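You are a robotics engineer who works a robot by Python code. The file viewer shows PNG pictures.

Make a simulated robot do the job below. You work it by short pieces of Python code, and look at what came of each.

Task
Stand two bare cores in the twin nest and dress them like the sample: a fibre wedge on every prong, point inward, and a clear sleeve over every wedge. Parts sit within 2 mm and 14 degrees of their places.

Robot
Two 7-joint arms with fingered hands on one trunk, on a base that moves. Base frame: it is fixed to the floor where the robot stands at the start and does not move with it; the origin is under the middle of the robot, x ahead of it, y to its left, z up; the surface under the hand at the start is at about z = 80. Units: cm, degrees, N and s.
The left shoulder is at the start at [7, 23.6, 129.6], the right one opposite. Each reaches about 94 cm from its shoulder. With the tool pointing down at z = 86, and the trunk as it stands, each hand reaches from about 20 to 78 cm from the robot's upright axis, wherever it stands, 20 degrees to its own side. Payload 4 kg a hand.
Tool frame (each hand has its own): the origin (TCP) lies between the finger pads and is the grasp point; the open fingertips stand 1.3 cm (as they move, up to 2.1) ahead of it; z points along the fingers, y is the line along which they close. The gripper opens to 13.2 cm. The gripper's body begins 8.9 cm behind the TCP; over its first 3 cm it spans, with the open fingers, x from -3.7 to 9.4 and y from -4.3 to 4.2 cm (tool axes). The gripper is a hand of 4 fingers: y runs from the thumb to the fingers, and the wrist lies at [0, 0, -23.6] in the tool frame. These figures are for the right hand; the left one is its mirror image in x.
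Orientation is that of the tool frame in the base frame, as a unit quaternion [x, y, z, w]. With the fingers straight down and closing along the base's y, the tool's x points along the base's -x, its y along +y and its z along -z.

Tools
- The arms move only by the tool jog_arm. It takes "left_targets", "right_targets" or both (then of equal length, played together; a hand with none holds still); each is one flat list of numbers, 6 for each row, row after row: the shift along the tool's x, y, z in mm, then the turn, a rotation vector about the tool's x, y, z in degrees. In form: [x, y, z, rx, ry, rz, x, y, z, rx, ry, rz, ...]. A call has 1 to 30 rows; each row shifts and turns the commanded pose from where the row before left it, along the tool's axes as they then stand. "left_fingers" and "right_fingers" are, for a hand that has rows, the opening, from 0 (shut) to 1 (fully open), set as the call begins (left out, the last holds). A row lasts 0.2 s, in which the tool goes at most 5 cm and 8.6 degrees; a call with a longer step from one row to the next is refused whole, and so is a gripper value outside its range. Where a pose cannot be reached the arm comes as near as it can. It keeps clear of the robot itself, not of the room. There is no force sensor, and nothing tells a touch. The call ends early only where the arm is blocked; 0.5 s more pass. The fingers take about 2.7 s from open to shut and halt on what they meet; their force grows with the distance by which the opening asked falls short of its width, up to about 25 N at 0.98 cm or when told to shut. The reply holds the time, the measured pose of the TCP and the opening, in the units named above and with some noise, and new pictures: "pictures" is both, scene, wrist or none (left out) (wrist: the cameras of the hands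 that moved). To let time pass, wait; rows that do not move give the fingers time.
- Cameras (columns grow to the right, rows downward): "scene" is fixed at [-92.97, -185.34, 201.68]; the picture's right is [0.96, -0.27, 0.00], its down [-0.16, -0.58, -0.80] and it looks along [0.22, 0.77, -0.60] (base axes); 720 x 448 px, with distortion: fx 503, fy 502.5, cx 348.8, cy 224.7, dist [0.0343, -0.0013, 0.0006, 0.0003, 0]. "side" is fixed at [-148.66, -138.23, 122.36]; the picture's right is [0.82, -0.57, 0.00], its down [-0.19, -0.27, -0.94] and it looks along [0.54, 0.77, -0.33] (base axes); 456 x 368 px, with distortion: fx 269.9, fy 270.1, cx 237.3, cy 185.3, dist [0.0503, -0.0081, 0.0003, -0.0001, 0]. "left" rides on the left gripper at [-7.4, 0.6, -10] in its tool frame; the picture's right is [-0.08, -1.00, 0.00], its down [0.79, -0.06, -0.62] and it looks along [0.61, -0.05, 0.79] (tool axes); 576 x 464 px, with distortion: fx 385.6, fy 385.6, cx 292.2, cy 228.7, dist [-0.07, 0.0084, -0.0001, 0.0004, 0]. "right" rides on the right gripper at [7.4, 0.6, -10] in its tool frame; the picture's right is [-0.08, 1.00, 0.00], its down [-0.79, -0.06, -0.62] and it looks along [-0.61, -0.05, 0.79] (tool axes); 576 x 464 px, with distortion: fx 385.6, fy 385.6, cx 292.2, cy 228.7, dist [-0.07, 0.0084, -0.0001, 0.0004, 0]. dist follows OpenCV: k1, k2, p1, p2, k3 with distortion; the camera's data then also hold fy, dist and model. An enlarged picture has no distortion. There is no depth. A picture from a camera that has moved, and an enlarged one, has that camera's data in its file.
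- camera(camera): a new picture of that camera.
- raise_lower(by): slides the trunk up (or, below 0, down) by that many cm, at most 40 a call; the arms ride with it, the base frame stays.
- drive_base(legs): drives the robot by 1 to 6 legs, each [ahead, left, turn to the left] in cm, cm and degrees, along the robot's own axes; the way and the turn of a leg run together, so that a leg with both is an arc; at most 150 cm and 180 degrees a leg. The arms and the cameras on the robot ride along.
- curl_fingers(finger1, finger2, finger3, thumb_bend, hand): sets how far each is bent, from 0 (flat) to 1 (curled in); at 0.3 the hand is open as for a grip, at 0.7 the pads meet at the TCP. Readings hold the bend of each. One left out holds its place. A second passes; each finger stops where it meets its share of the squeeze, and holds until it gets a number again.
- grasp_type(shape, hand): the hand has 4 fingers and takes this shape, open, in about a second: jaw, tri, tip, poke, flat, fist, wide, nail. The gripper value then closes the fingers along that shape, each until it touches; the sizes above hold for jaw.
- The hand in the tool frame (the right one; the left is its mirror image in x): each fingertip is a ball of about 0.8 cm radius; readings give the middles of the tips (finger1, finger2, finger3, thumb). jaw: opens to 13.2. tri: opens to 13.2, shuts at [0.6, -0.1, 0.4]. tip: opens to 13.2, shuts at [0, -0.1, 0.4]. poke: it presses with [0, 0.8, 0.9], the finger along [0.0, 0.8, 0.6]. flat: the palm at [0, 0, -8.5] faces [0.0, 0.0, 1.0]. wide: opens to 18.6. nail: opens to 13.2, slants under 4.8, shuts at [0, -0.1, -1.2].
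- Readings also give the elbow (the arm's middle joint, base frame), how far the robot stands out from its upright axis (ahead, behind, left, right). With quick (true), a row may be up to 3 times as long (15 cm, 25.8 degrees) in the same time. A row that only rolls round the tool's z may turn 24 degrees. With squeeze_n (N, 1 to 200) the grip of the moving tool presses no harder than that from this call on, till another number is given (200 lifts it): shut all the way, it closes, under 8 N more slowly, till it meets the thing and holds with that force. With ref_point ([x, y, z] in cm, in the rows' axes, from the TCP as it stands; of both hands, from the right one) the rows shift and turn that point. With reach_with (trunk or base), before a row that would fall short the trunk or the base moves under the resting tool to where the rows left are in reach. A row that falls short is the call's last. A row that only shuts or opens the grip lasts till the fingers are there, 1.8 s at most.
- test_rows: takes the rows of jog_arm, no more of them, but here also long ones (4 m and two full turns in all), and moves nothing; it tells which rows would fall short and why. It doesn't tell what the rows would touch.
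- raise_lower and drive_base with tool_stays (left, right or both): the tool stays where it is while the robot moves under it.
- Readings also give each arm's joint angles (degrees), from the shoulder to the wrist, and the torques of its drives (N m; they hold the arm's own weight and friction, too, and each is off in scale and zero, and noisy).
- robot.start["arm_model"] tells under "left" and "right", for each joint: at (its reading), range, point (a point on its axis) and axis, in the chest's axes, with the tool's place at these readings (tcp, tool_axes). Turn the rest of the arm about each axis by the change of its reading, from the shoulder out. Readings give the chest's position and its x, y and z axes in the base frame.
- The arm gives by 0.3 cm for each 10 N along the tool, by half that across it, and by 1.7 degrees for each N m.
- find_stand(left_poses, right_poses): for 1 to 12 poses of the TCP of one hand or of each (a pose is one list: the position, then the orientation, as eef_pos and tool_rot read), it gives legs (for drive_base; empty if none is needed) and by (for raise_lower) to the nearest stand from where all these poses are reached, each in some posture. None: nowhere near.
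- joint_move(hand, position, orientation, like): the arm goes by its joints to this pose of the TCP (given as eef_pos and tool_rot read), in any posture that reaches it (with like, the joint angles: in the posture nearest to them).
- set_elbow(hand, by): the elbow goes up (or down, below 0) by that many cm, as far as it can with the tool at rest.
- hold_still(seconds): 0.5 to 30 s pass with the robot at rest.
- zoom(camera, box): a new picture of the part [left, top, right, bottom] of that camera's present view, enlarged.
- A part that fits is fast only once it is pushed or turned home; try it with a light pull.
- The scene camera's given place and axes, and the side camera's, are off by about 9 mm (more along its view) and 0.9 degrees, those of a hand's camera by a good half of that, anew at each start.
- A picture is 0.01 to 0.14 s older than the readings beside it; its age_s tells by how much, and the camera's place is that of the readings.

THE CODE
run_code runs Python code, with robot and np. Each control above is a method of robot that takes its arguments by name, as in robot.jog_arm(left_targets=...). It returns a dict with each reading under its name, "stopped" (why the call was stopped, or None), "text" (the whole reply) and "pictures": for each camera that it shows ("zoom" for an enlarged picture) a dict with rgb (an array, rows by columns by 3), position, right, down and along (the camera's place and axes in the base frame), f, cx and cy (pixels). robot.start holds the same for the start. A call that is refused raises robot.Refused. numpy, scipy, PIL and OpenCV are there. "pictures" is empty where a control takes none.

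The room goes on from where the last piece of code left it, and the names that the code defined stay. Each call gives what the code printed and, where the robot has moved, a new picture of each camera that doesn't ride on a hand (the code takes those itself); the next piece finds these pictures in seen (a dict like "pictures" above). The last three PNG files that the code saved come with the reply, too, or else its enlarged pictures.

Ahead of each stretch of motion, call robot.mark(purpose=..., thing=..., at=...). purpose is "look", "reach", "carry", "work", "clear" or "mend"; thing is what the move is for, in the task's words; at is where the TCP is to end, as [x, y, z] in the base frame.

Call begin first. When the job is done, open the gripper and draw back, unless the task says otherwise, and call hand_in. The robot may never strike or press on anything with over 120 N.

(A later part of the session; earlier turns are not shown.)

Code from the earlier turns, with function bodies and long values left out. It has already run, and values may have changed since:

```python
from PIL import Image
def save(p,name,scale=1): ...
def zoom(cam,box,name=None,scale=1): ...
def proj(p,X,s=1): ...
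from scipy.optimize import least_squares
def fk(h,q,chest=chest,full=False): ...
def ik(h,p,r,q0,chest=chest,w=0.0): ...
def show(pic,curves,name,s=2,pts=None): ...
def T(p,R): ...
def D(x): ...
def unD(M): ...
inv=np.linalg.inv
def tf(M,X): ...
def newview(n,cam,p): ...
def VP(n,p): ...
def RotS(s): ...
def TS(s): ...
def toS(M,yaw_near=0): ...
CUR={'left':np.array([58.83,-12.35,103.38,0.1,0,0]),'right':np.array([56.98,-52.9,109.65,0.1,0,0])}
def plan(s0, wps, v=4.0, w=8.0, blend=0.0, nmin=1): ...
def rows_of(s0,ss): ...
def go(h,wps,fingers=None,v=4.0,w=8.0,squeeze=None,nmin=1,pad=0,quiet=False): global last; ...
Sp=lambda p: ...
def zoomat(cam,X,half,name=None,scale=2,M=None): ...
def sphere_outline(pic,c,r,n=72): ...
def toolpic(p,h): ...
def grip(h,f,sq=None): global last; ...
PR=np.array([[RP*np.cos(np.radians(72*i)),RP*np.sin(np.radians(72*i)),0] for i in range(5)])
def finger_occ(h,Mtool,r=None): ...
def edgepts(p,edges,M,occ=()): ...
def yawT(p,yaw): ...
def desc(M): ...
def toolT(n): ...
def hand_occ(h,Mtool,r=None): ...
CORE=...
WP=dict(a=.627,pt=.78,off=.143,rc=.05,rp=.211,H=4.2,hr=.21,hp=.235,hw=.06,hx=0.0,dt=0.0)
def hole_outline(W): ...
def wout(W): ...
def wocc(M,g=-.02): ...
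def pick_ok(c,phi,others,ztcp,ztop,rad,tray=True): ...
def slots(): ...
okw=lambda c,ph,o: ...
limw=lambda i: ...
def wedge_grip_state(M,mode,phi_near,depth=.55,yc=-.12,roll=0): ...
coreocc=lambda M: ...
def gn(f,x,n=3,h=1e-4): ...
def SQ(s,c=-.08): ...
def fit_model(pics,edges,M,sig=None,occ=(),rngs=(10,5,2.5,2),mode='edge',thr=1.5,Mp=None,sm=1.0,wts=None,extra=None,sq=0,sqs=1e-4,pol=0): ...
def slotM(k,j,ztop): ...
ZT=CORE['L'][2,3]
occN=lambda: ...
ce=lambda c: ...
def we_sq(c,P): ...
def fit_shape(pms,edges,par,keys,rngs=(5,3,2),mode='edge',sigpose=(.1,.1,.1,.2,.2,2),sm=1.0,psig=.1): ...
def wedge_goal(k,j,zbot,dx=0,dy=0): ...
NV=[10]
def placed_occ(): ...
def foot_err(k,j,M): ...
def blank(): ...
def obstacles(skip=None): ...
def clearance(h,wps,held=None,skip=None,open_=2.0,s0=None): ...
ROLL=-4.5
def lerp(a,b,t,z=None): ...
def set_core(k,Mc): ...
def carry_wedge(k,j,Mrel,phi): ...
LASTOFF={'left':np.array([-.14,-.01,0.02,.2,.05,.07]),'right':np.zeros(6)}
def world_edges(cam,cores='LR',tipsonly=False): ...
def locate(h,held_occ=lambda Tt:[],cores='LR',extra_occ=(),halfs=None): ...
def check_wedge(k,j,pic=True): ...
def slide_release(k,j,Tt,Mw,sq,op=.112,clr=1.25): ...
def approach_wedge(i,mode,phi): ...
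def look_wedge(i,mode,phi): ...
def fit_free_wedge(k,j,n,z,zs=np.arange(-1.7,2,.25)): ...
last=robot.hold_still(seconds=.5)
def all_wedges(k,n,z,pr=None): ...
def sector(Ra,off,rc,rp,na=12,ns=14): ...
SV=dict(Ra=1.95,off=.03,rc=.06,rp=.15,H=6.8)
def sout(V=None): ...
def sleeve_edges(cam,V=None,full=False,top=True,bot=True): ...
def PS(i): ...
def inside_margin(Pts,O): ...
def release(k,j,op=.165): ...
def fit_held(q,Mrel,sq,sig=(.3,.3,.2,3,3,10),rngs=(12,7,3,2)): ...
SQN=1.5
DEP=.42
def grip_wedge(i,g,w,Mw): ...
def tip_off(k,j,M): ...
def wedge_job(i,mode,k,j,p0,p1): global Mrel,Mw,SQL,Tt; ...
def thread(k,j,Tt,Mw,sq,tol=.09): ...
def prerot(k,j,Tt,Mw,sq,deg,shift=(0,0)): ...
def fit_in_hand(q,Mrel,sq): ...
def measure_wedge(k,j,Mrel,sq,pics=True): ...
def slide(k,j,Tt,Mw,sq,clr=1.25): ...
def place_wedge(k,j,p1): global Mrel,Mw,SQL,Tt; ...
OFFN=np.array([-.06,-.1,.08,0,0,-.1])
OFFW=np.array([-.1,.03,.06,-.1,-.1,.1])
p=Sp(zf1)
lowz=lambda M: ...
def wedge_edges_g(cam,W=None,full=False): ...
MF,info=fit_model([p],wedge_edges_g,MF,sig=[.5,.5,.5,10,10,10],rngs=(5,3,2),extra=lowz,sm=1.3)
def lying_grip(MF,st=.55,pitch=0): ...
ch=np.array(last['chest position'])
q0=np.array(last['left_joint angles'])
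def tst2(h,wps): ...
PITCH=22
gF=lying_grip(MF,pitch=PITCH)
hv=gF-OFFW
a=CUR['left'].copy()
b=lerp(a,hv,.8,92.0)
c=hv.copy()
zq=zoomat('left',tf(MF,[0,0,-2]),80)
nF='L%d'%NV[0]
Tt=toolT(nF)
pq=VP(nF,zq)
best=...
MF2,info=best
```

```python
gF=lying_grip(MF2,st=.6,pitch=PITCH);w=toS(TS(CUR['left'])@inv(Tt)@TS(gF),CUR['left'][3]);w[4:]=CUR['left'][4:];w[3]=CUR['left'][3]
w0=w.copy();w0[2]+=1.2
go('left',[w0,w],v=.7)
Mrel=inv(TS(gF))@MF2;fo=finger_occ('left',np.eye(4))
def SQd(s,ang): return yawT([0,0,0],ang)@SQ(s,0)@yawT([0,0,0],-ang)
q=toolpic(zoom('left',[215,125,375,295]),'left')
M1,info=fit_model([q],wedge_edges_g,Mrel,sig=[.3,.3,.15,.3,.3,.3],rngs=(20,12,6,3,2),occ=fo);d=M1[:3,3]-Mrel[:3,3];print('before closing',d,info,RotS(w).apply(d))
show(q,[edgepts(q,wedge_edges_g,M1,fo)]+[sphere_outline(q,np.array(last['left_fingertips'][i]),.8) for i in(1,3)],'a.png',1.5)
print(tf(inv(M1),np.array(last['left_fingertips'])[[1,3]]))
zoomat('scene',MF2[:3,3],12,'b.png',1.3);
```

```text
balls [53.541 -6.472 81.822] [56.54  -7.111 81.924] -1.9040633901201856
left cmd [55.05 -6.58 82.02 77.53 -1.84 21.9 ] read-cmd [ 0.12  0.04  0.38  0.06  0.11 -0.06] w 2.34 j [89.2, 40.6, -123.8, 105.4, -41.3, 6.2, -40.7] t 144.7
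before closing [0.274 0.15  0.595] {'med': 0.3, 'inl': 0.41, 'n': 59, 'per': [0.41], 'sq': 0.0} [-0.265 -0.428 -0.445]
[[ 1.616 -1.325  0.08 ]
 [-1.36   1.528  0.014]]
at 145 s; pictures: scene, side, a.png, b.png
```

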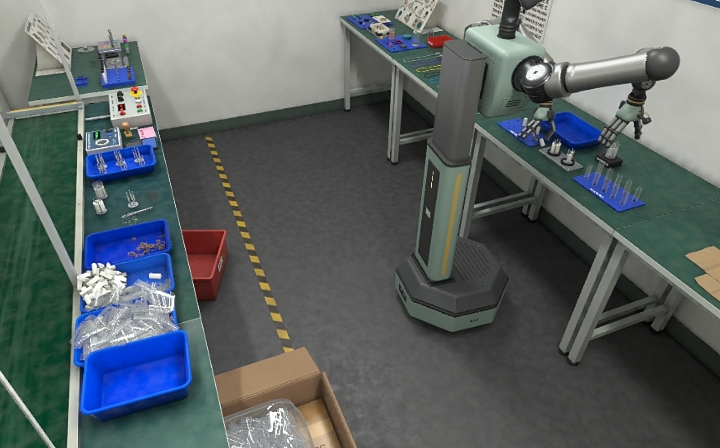

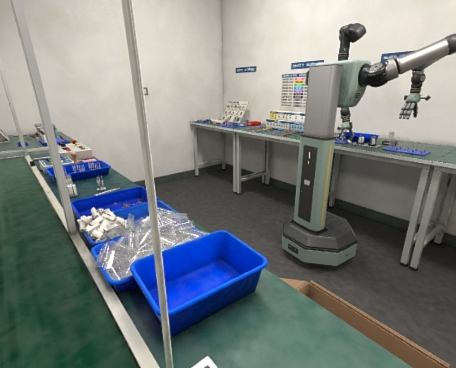

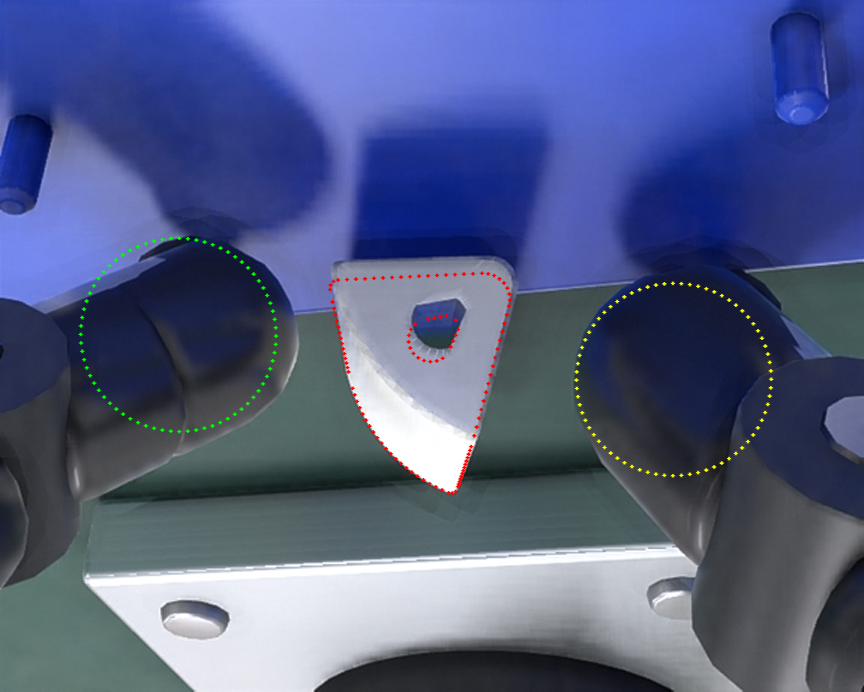

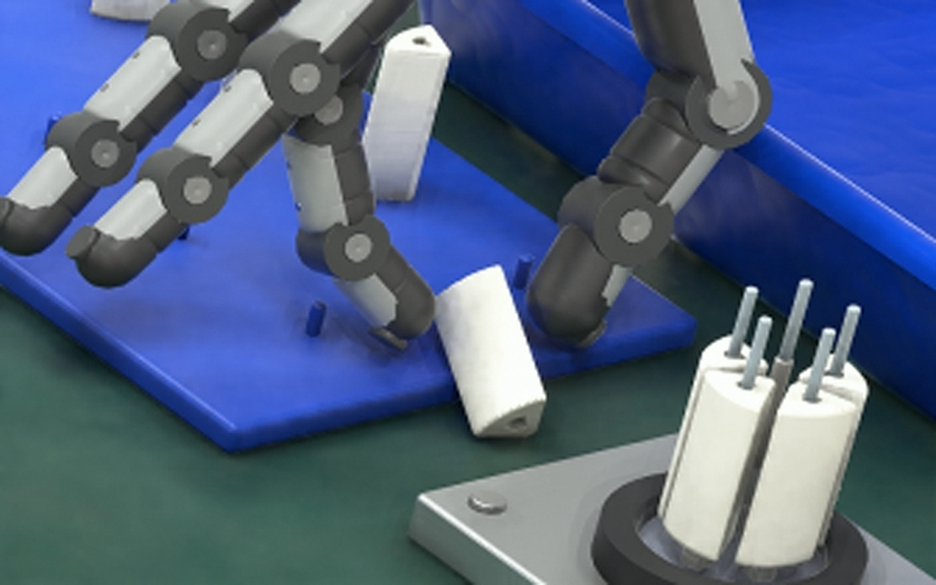

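```python
def multi(pics,edges,M0,starts,sig,occ=(),rngs=(12,7,3,2),good=.72,**kw):
    best=None
    for d in starts:
        M,info=fit_model(pics,edges,T(d,np.eye(3))@M0,sig=sig,rngs=rngs,occ=occ,**kw)
        if best is None or info['inl']>best[1]['inl']: best=M,info
        if info['inl']>good: break
    return best
M1,info=multi([q],wedge_edges_g,Mrel,[(-.1,.1,.3),(-.1,0,.3),(0,.1,.4),(-.15,.1,.2),(0,0,0)],[.3,.3,.15,.5,.5,.5],fo);d=M1[:3,3]-Mrel[:3,3];print(d,info,'world',RotS(w).apply(d))
Fw=tf(inv(M1),np.array(last['left_fingertips'])[[1,3]]);print(Fw)
O=wout(WP);Od=np.vstack([O[i]+(O[(i+1)%len(O)]-O[i])*t for i in range(len(O)) for t in(0,.33,.66)])
u=(Fw[1]-Fw[0])[:2];u/=np.linalg.norm(u);C=[]
for f,s in((Fw[0],1),(Fw[1],-1)):
    for t in np.arange(0,1.5,.01):
        c=f[:2]+s*u*t;dd=np.linalg.norm(Od-c,axis=1)
        if dd.min()<.75: cp=Od[dd.argmin()];C.append(cp);print('travel',t,'contact',cp,'normal',np.degrees(np.arctan2(*(c-cp)[::-1])));break
print('line',np.degrees(np.arctan2(*(C[0]-C[1])[::-1])))
show(q,[edgepts(q,wedge_edges_g,M1,fo)],'a.png',1.2);
```

```text
[-0.114  0.152  0.266] {'med': 0.19, 'inl': 0.65, 'n': 86, 'per': [0.65], 'sq': 0.0} world [-0.155  0.042 -0.284]
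[[ 1.66  -1.303 -0.444]
 [-1.343  1.523 -0.486]]
travel 0.63 contact [ 0.512 -0.597] normal -21.67677802604908
travel 0.73 contact [-0.373  0.42 ] normal 125.98526983856382
line -48.94842215313993
at 145 s; pictures: a.png
```

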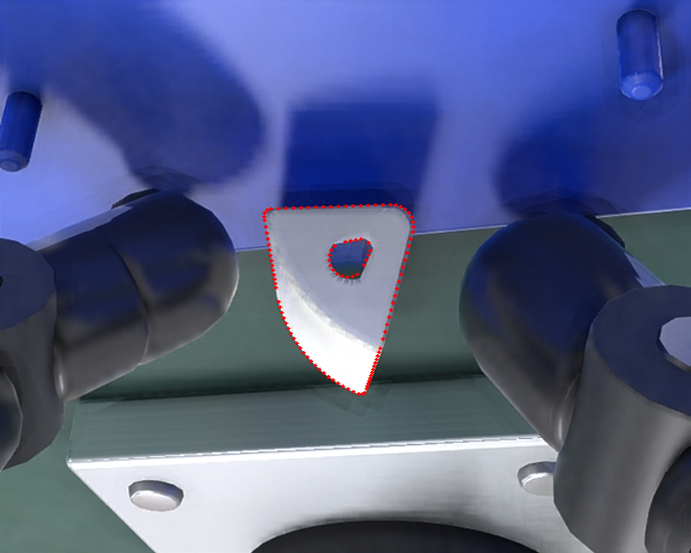

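```python
w=CUR['left']+[-.08,.0,.24,0,0,0]
go('left',[w],v=.3);grip('left',0,2.5)
def held_lying(M0,name,sq=.06):
    q=toolpic(zoom('left',[215,125,375,295]),'left');fo=finger_occ('left',np.eye(4));R_=yawT([0,0,0],-44)
    E=lambda c:(lambda P,t:(tf(inv(R_),P),t@R_[:3,:3]))(*wedge_edges_g(tf(R_,c)))
    M,info=multi([q],E,M0@R_,[(0,0,0),(0,-.15,0),(-.1,-.1,.1),(.1,-.1,-.1),(-.2,-.1,.2),(0,.1,0)],[.3,.3,.1,5,5,8],fo,sq=sq,sqs=.03,rngs=(14,8,4,2))
    show(q,[edgepts(q,E,M@SQ(info['sq']),fo)],name,1.3);M=M@inv(R_);print(unD(inv(M0)@M).round(2),info,'tips in wedge',tf(inv(M),np.array(last['left_fingertips'])[[1,3]]).round(2).tolist());return M,info
M2,info=held_lying(T([0,-.08,0],np.eye(3))@M1,'a.png')
zoomat('scene',MF2[:3,3],12,'b.png',1.2);
```

```text
left cmd [54.97 -6.58 82.26 77.53 -1.84 21.9 ] read-cmd [ 0.14  0.13  0.07  0.06  0.11 -0.06] w 2.35 j [89.3, 40.8, -123.7, 105.8, -41.4, 6.0, -40.6] t 145.3
left width 0.7 tips [-0.03, 1.0, 0.56] [-0.02, -1.51, 0.32] None t 146.6
[-0.28 -0.11 -0.09  1.15  1.56 -7.36] {'med': 0.36, 'inl': 0.38, 'n': 38, 'per': [0.38], 'sq': 0.044} tips in wedge [[1.25, -0.44, -0.4], [-0.73, 1.13, -0.42]]
at 147 s; pictures: scene, side, a.png, b.png
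```

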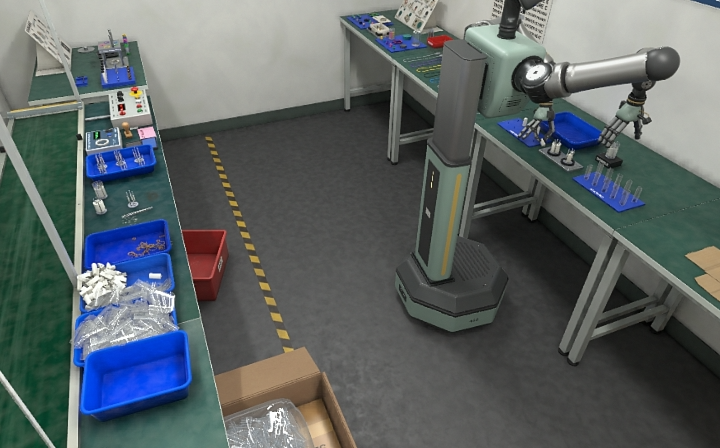

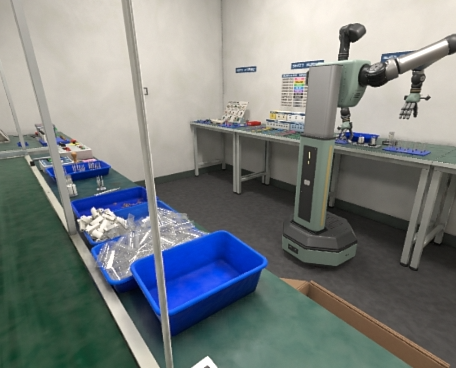

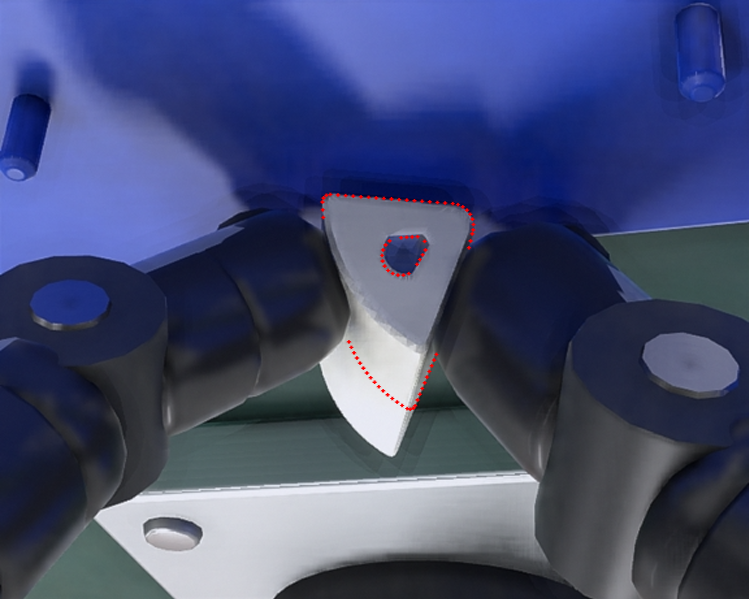

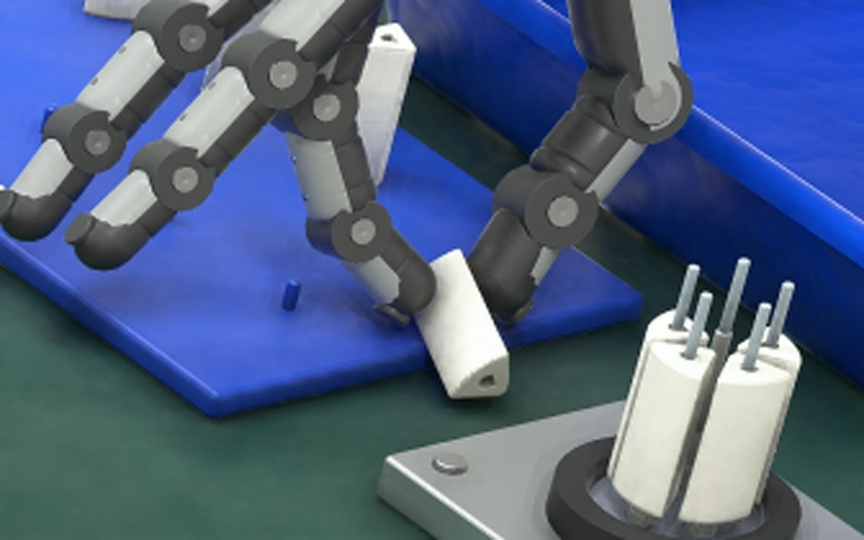

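```python
import inspect
names=[k for k,v in globals().items() if callable(v) and getattr(v,'__module__',None) in (None,'__main__',globals().get('__name__')) and not k.startswith('_')]
print(WP if 'WP' in globals() else None, SV, SQN, DEP, ROLL, LASTOFF)
print(desc(M1),desc(M2),desc(MF2))
```

```text
{'a': 0.6152, 'pt': 0.8014, 'off': 0.1284, 'rc': 0.0712, 'rp': 0.224, 'H': 3.9427, 'hr': 0.186, 'hp': 0.2686, 'hw': 0.0566, 'hx': 0.0, 'dt': 0.0526} {'Ra': 2.0105, 'off': 0.0579, 'rc': 0.119, 'rp': 0.2063, 'H': 6.5281} 1.5 0.42 -4.5 {'left': array([-0.202, -0.008,  0.039,  0.169,  0.154, -0.187]), 'right': array([ 0.025, -0.158, -0.078,  0.012,  0.243, -0.203])}
[ -0.499  -0.027   0.213  57.623 -41.787   2.192] [ -0.619  -0.244   0.47   62.593 -41.678   4.127] [  55.282   -6.299   82.163 -172.643   10.419   52.252]
at 147 s; pictures: none, as the robot has not moved
```

```python
X=np.array([55.0,-6.8,81.9])
a=zoom('left',[170,80,420,330],'a.png',1.5)
b=zoomat('scene',X,30,'b.png',1.3)
c=zoomat('right',X,60,'c.png',1.3)
print(last['left_grip_width'],last['left_fingertips'],last['left_eef_pos'])
```

```text
0.7 [[-2.31, 9.94, -0.91], [-0.03, 1.0, 0.56], [2.35, 9.74, -0.68], [-0.02, -1.51, 0.32]] [55.13, -6.49, 82.33]
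at 147 s; pictures: a.png, b.png, c.png
```

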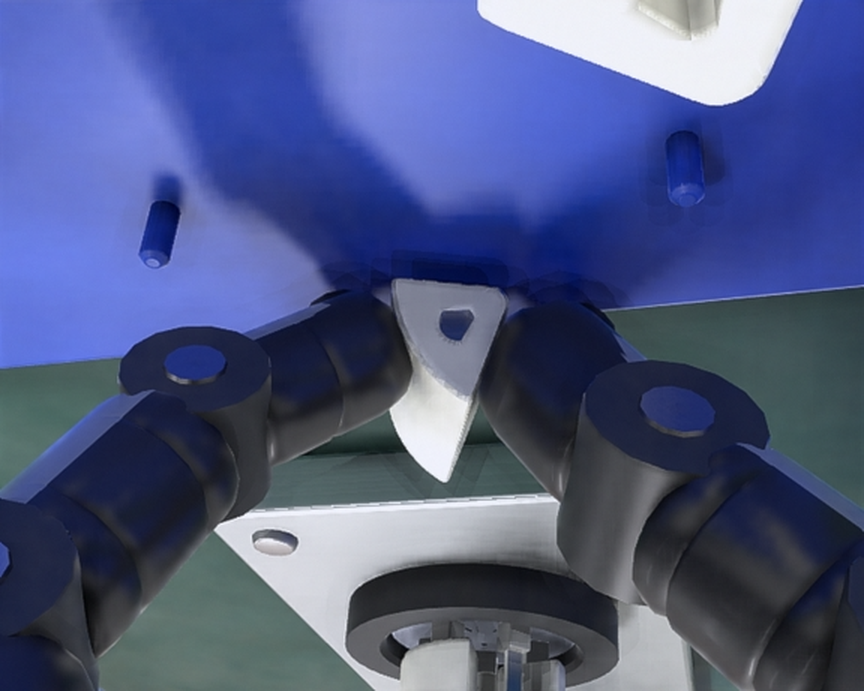

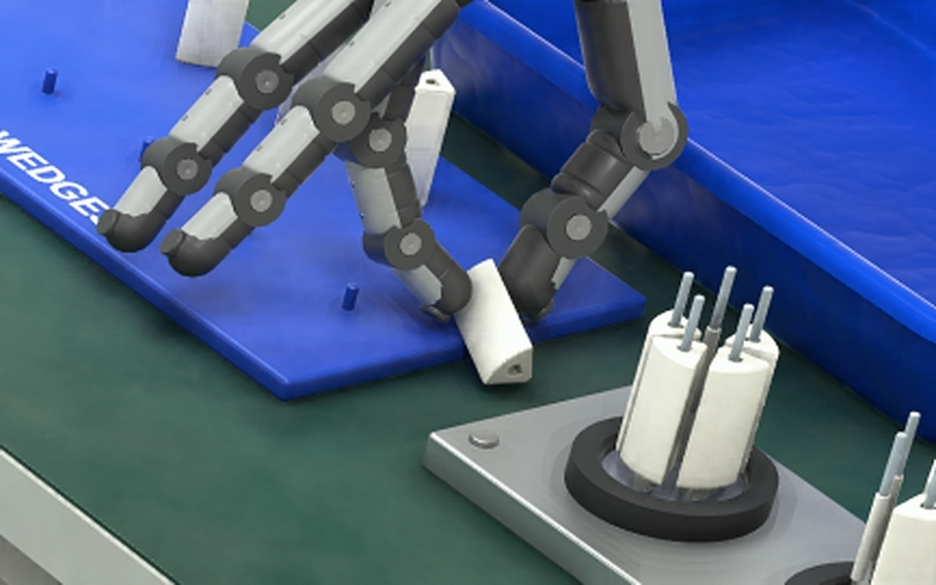

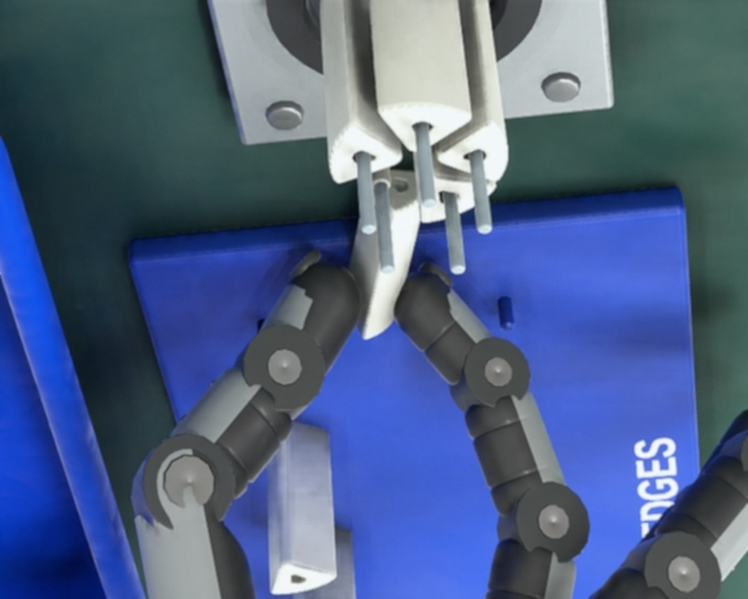

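```python
Tt=TS(CUR['left']+LASTOFF['left']);lo=hand_occ('left',Tt)
n,Tt=locate('left',lambda Tt:[wocc(Tt@M2,.3)])
nr,Tr=locate('right',cores='',extra_occ=lo)
zl=zoom('left',[215,135,375,275]);pl=VP(n,zl)
pr=VP(nr,zoomat('right',[55,-7.7,81.8],48));pr['sm']=1.5
ps=Sp(zoomat('scene',[55,-7.7,81.8],30));ps['sm']=2
save(pl,'a.png',1.5);save(pr,'b.png',1.5);save(ps,'c.png',1.3)
print(pl['rgb'].shape,pr['rgb'].shape,ps['rgb'].shape,desc(Tt@M2))
```

```text
L79 fit 0.21 234 tool-cmd [-0.07 -0.18  0.04  0.03 -0.11  0.07]
R80 fit 0.51 312 tool-cmd [ 0.04 -0.09 -0.09  0.01  0.21 -0.18]
(461, 576, 3) (461, 576, 3) (450, 720, 3) [  55.205   -6.421   81.625 -175.058    8.459   52.72 ]
at 147 s; pictures: a.png, b.png, c.png
```

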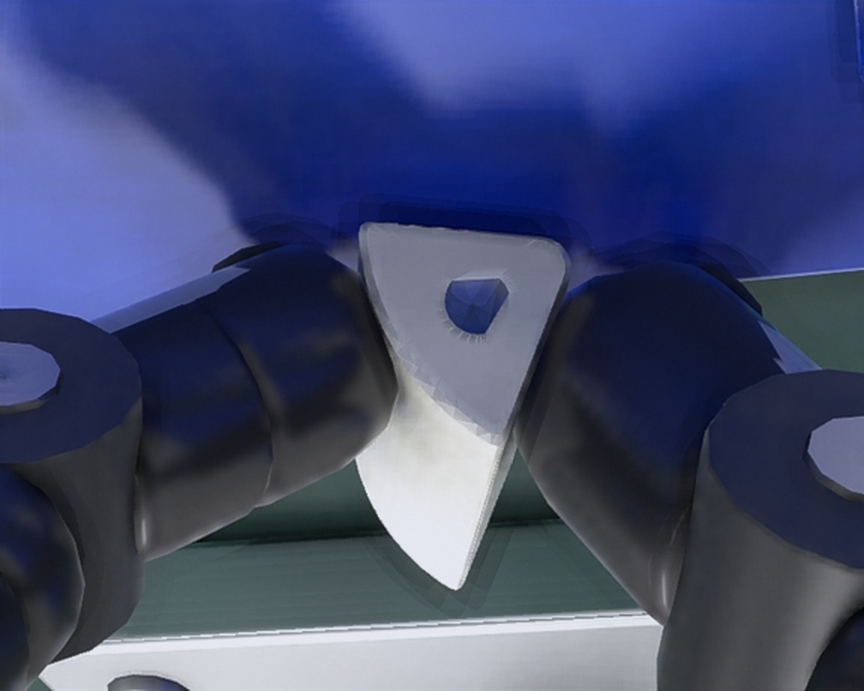

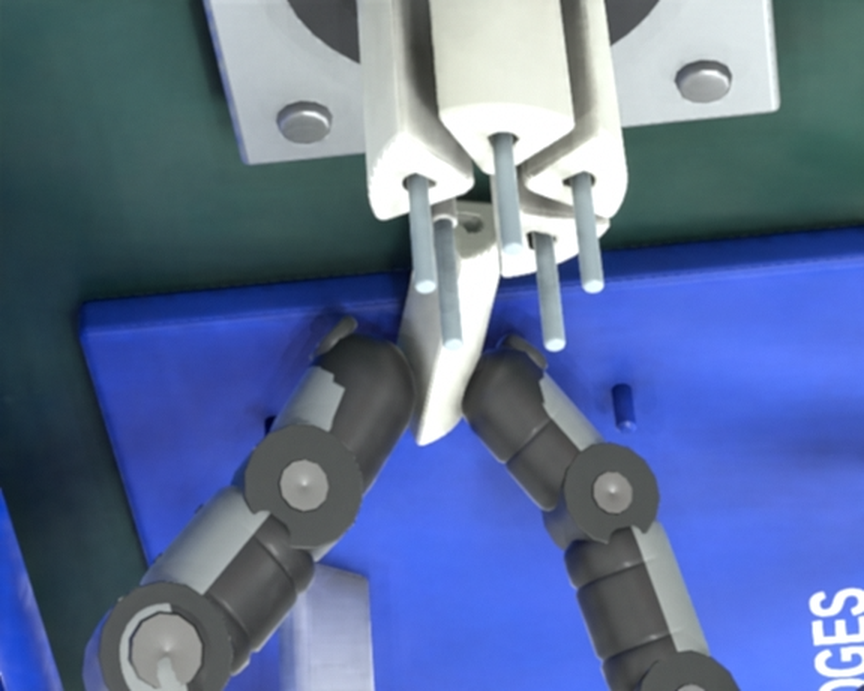

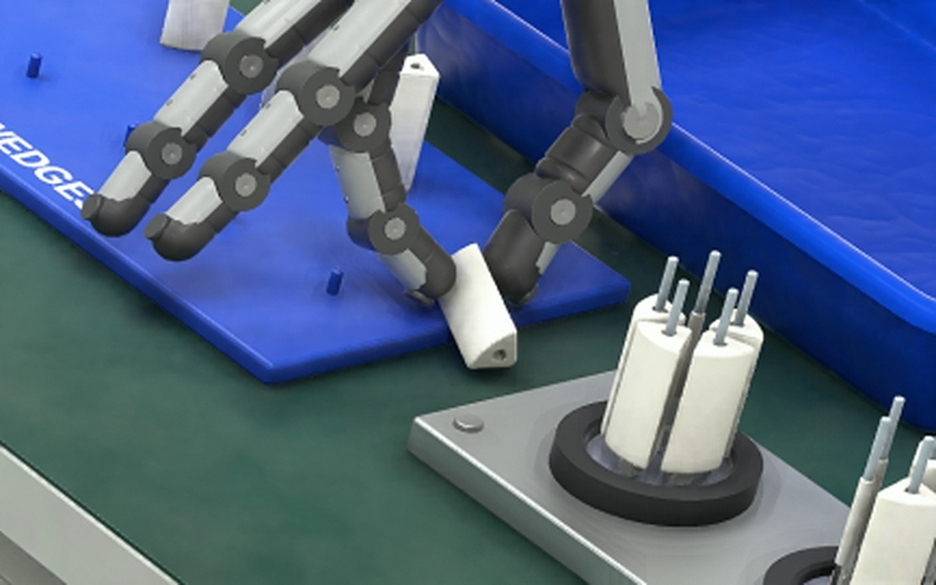

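```python
O=wout(WP);iB=O[:,1].argmax();cB=O[iB];cA=cB*[1,-1];Hh=WP['H'];print(cB,O[:,0].min())
obs=[(pl,1.5,[*cA,0],(362,228)),(pl,1.5,[-.8,0,0],(567,250)),(pl,1.5,[*cB,0],(498,444)),(pl,1.5,[-.04,0,0],(476,305)),(pl,1.5,[*cB,-Hh],(458,589)),
(ps,1.3,[*cB,0],(474,244)),(ps,1.3,[*cB,-Hh],(516,334)),(ps,1.3,[*cA,-Hh],(470,368)),(ps,1.3,[-.04,0,-Hh],(501,353)),(pr,1.5,[*cB,0],(420,444)),(pr,1.5,[-.04,0,-Hh],(470,222))]
M0=Tt@M2
f=lambda x:np.concatenate([(proj(p,tf(M0@D(x)@SQd(x[6],x[7]),P),s)[0]-uv)/s for p,s,P,uv in obs]+[[(x[7]+38)/10]])
so=least_squares(f,[0,0,0,0,0,0,.1,-38],loss='soft_l1',f_scale=2);x=so.x;print(x.round(2),so.fun.round(1))
MW=M0@D(x);ax=MW[:3,2];print('axis',ax,'tilt',np.degrees(np.arcsin(ax[2])))
for P in([*cA,0],[-.6,-.2,0],[*cA,-Hh],[-.6,-.2,-Hh],[*cB,0]): print(tf(MW,P).round(2))
print('balls',tf(Tt,last['left_fingertips'])[[1,3]].round(2),tf(inv(MW)@Tt,last['left_fingertips'])[[1,3]].round(2))
MWs=MW@SQd(x[6],x[7])
ims=[show(p,[edgepts(p,wedge_edges_g,MWs)],None,1) for p in(pl,pr,ps)]
Image.fromarray(np.hstack([i[:450] for i in ims])).save('a.png')
```

```text
[0.32 0.91] -0.7944613102734822
[  0.05   0.09   0.38   5.48  -7.4    1.28   0.08 -60.11] [ 0.9  0.1  0.2 -1.  -0.2  0.2 -1.2  1.   0.7  1.5 -3.   0.5 -3.8 -0.9 -4.1  0.9 -5.   2.5 -2.6 -0.1 -3.1 -0.3 -2.2]
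axis [0.204 0.955 0.216] tilt 12.492166580706387
[54.51 -5.83 81.33]
[55.64 -6.08 81.35]
[53.7  -9.59 80.48]
[54.84 -9.84 80.5 ]
[55.51 -6.37 82.75]
balls [[53.87 -6.71 81.8 ]
 [56.34 -7.19 81.95]] [[ 1.08 -0.63 -0.87]
 [-0.86  0.98 -0.79]]
at 147 s; pictures: a.png
```

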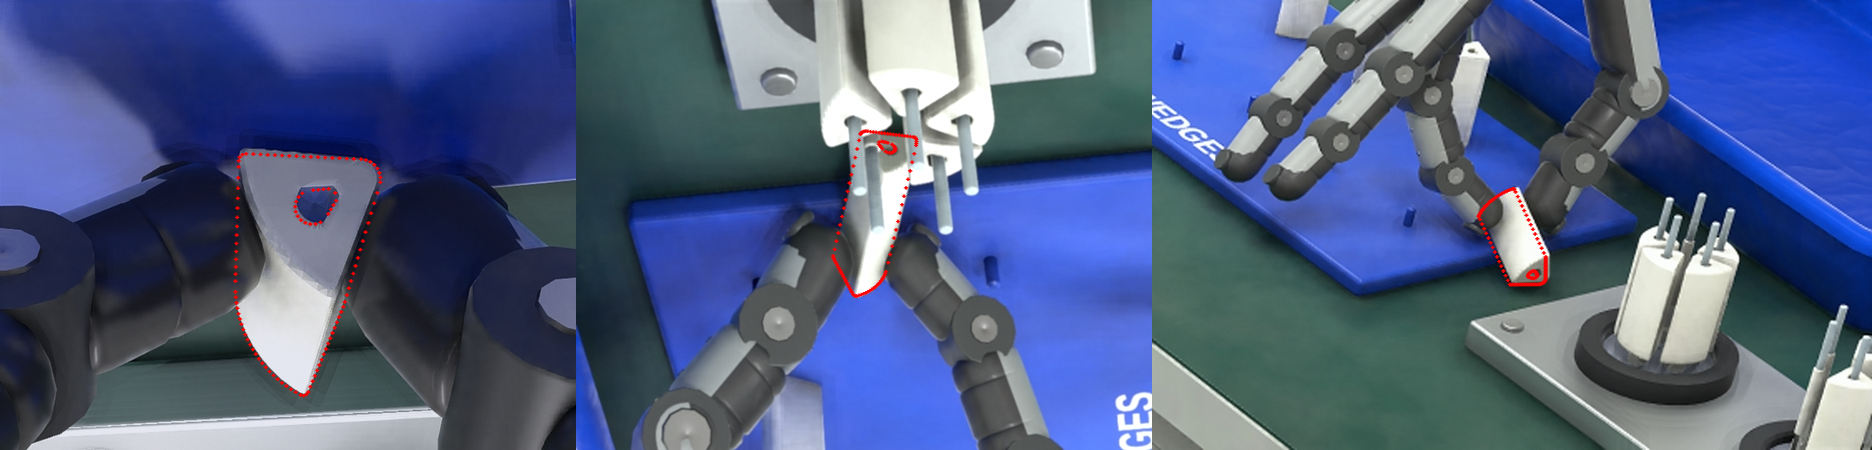

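```python
Mrel=inv(Tt)@MW
def held2(M0,sq,ang,name=None,starts=[(0,0,0),(0,0,.15),(0,0,-.15),(.1,0,0),(-.1,0,0),(0,.1,0),(0,-.1,0),(.15,0,.3)],sig=[.15,.15,.05,3,3,5],sqs=.03,box=[215,135,375,275]):
    q=toolpic(zoom('left',box),'left');fo=finger_occ('left',np.eye(4));R_=yawT([0,0,0],ang)
    E=lambda c:(lambda P,t:(tf(inv(R_),P),t@R_[:3,:3]))(*wedge_edges_g(tf(R_,c)))
    M,info=multi([q],E,M0@R_,starts,sig,fo,sq=sq,sqs=sqs,rngs=(12,7,4,2),good=.6,thr=1)
    if name: show(q,[edgepts(q,E,M@SQ(info['sq']),fo)],name,1.3)
    M=M@inv(R_);print(unD(inv(M0)@M).round(2),info,'tips',tf(inv(M),np.array(last['left_fingertips'])[[1,3]]).round(2).tolist());return M,info
Ma,ia=held2(Mrel,.08,-45,'b.png')
robot.mark(purpose='mend',thing='fibre wedge',at=[54.9,-25.6,91.5])
w=CUR['left'].copy();w[2]+=1.2
go('left',[w],v=.3,pad=2)
Mb,ib=held2(Ma,ia['sq'],-45,'a.png')
zoomat('scene',[55,-7.7,82.8],30,'c.png',1.2);print(last['left_fingertips'])
```

```text
[-0.03 -0.03 -0.05 -0.29 -0.12 -0.6 ] {'med': 0.15, 'inl': 0.68, 'n': 65, 'per': [0.68], 'sq': 0.057} tips [[1.12, -0.58, -0.83], [-0.84, 1.01, -0.74]]
left cmd [54.97 -6.58 83.46 77.53 -1.84 21.9 ] read-cmd [-0.02  0.01  0.09  0.15 -0.17 -0.29] w 0.77 j [90.5, 41.4, -123.2, 106.9, -42.7, 6.6, -39.8] t 148.4
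[-0.09 -0.05 -0.3   0.37 -0.8  -0.16] {'med': 0.2, 'inl': 0.58, 'n': 55, 'per': [0.58], 'sq': 0.083} tips [[1.2, -0.53, -0.54], [-0.75, 1.06, -0.43]]
[[-2.36, 9.38, -0.51], [-0.03, 1.0, 0.56], [2.18, 9.44, -0.47], [-0.02, -1.51, 0.32]]
at 148 s; pictures: scene, side, b.png, a.png, c.png
```

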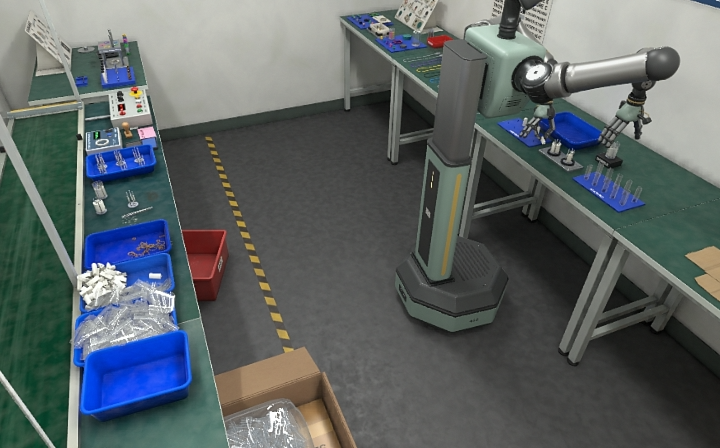

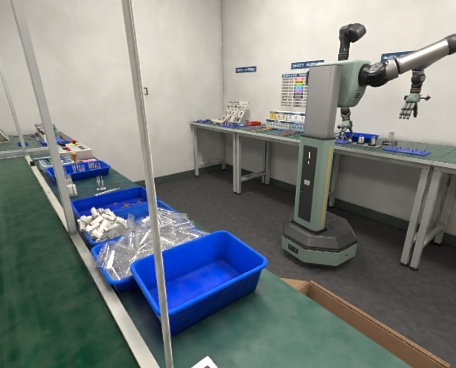

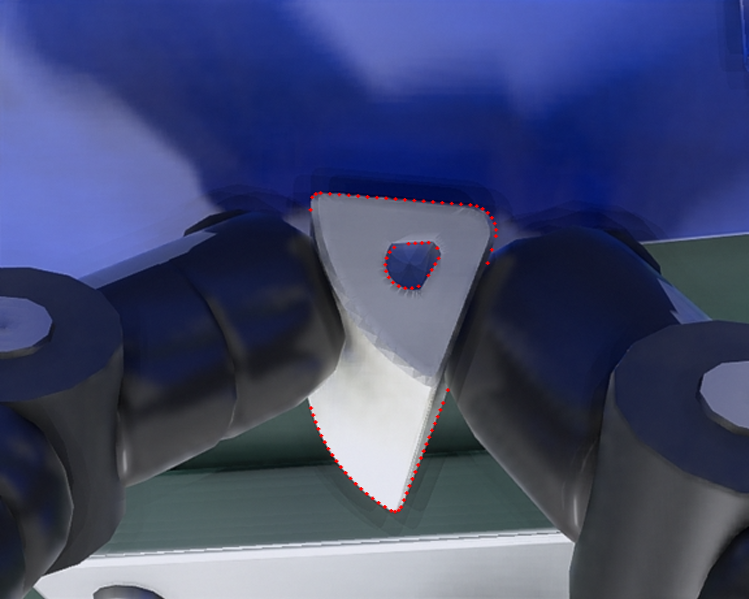

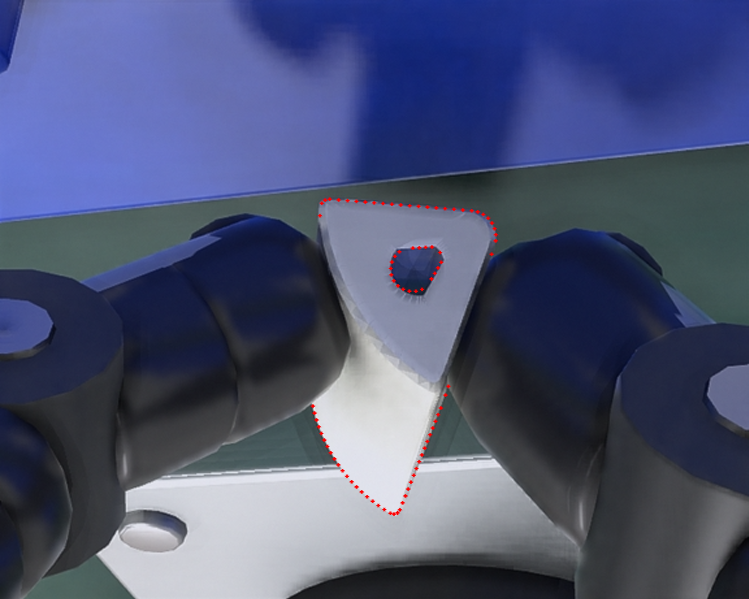

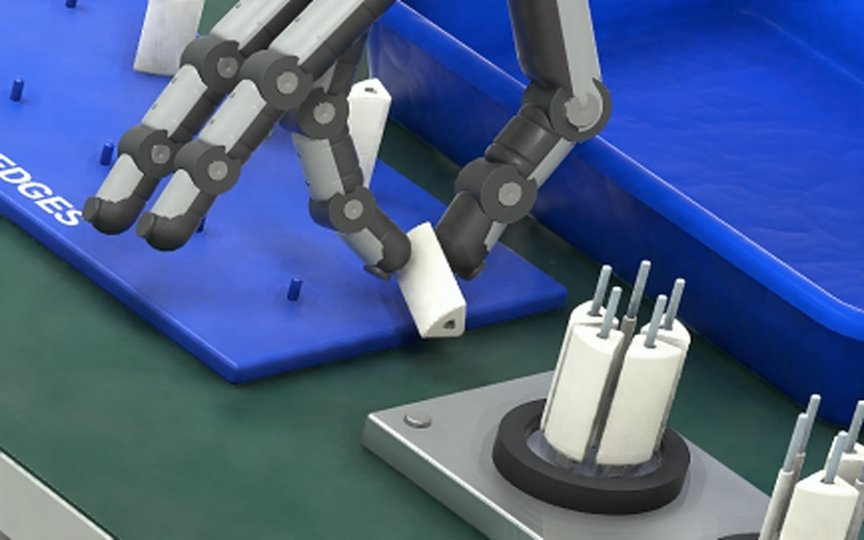

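```python
Mc_,ic_=held2(Ma,.08,-45,None,starts=[(0,0,0)],sig=[.15,.15,.01,3,3,5])
Mc_,ic_=held2(Mb,.083,-45,None,starts=[(0,0,0)],sig=[.15,.15,.01,3,3,5])
Mrel=Ma@D(.5*unD(inv(Ma)@Mb))
tg=toS(wedge_goal('R',1,ZT+.9)@inv(Mrel),-38);print(tg)
a=CUR['left'].copy()
p1=a.copy();p1[2]+=3;p1[5]-=6
p2=lerp(a,tg,.25,91);p2[:2]=a[:2]+[0,-1.5];p2[5]=-10
p3=lerp(a,tg,.55,94.0);p3[:2]=[55,-14];p3[5]=-38
p4=tg.copy();p4[2]+=1.2;p4[1]+=.8
wps=[p1,p2,p3,p4,tg];print(tst2('left',wps))
def minclear(h,wps,Mrel,s0=None):
    ss=plan(CUR[h] if s0 is None else s0,wps,.5,2);O=wout(WP)[::4];Pw=np.vstack([np.c_[O,np.full(len(O),z)] for z in(0,-1.3,-2.6,-WP['H'])]);best=(9,)
    for s in ss:
        P=tf(TS(s)@Mrel,Pw)
        for c,r,zt,nm in obstacles():
            if nm.startswith('core'): zt=ZT
            d=np.hypot(np.maximum(np.linalg.norm(P[:,:2]-c,axis=1)-r,0),np.maximum(P[:,2]-zt,0)).min()
            if d<best[0]: best=(round(d,2),nm,s.round(1))
    return best
print(minclear('left',wps[:-1],Mrel),clearance('left',wps[1:],s0=p1))
print(robot.test_rows(left_targets=rows_of(CUR['left'],plan(CUR['left'],wps,3,7)[:30]))['text'][:600])
```

```text
[-0.    0.05 -0.   -0.26 -0.25  0.54] {'med': 0.2, 'inl': 0.59, 'n': 56, 'per': [0.59], 'sq': 0.095} tips [[1.11, -0.64, -0.84], [-0.83, 0.97, -0.73]]
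[ 0.   -0.   -0.   -0.01  0.03 -0.25] {'med': 0.22, 'inl': 0.57, 'n': 58, 'per': [0.57], 'sq': 0.086} tips [[1.21, -0.52, -0.54], [-0.76, 1.05, -0.43]]
[ 54.718 -25.063  92.657 -30.791  -0.767 -55.765]
every row is in reach
(np.float64(2.05), 'coreL', array([ 54.9, -18.6,  93.9,  -4.1,  -1. , -46. ])) (np.float64(2.09), 'coreL', 7, [54.7, -25.1, 92.7, -30.8])
every row is in reach
left fingertips at the last pose, as now bent (base frame): [[60.3, -17.3, 94.9], [55.6, -24.3, 92.4], [58.0, -16.0, 91.1], [54.2, -26.4, 92.4]]
at 148 s; pictures: scene, side, 853_zoom.png, 854_zoom.png
```

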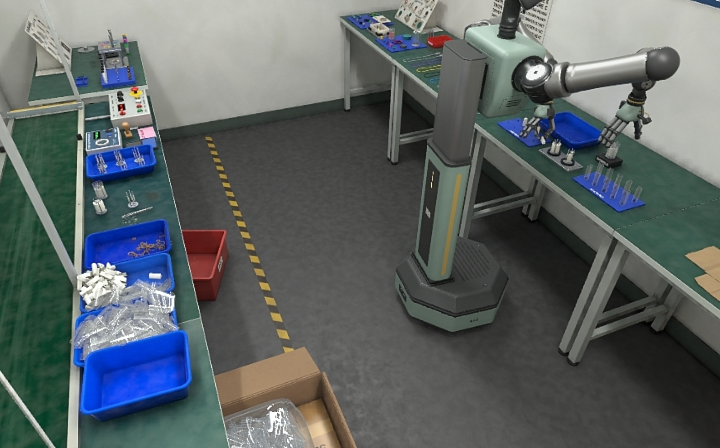

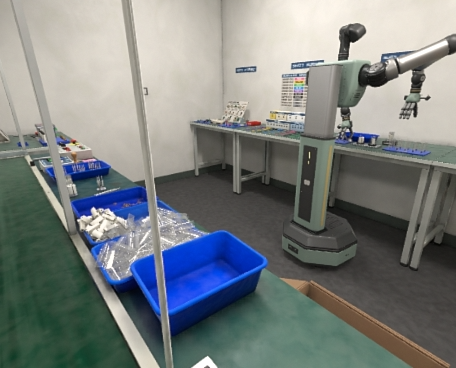

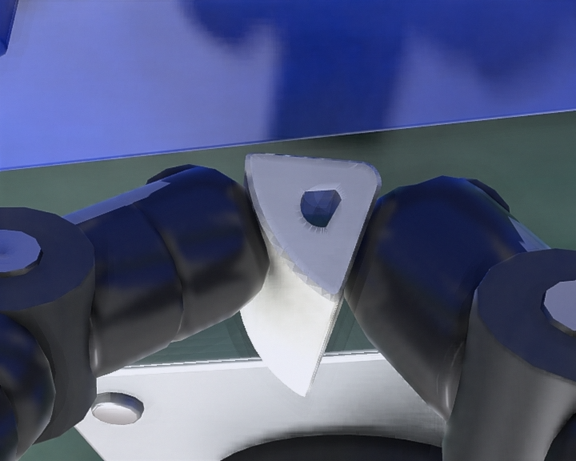

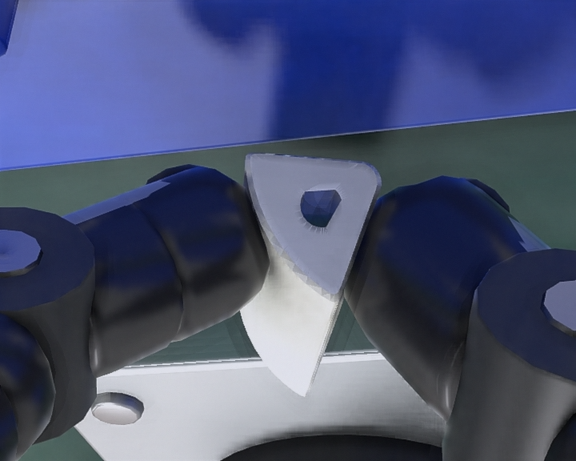

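```python
tg2=tg-OFFN;tg2[2]+=.15;wps=[p1,p2,p3,p4,tg2]
robot.mark(purpose='carry',thing='fibre wedge',at=[float(tg[0]),float(tg[1]),float(tg[2]-3)])
go('left',wps,v=[1.2,2,2.5,2.5,1],w=7,pad=2)
X=tf(CORE['R'],PR[1])+[0,0,1.5]
zoom('left',[200,110,400,330],'a.png',1.4);zoomat('right',X,56,'b.png',1.4);zoomat('scene',X,30,'c.png',1.2)
```

```text
left cmd [ 54.78 -24.96  92.73 -30.79  -0.77 -55.66] read-cmd [-0.13  0.08 -0.03 -0.26 -0.19  0.16] w 0.77 j [104.0, -14.0, -138.6, 127.8, -57.7, -71.1, -68.6] t 154.4
at 154 s; pictures: scene, side, a.png, b.png, c.png
```

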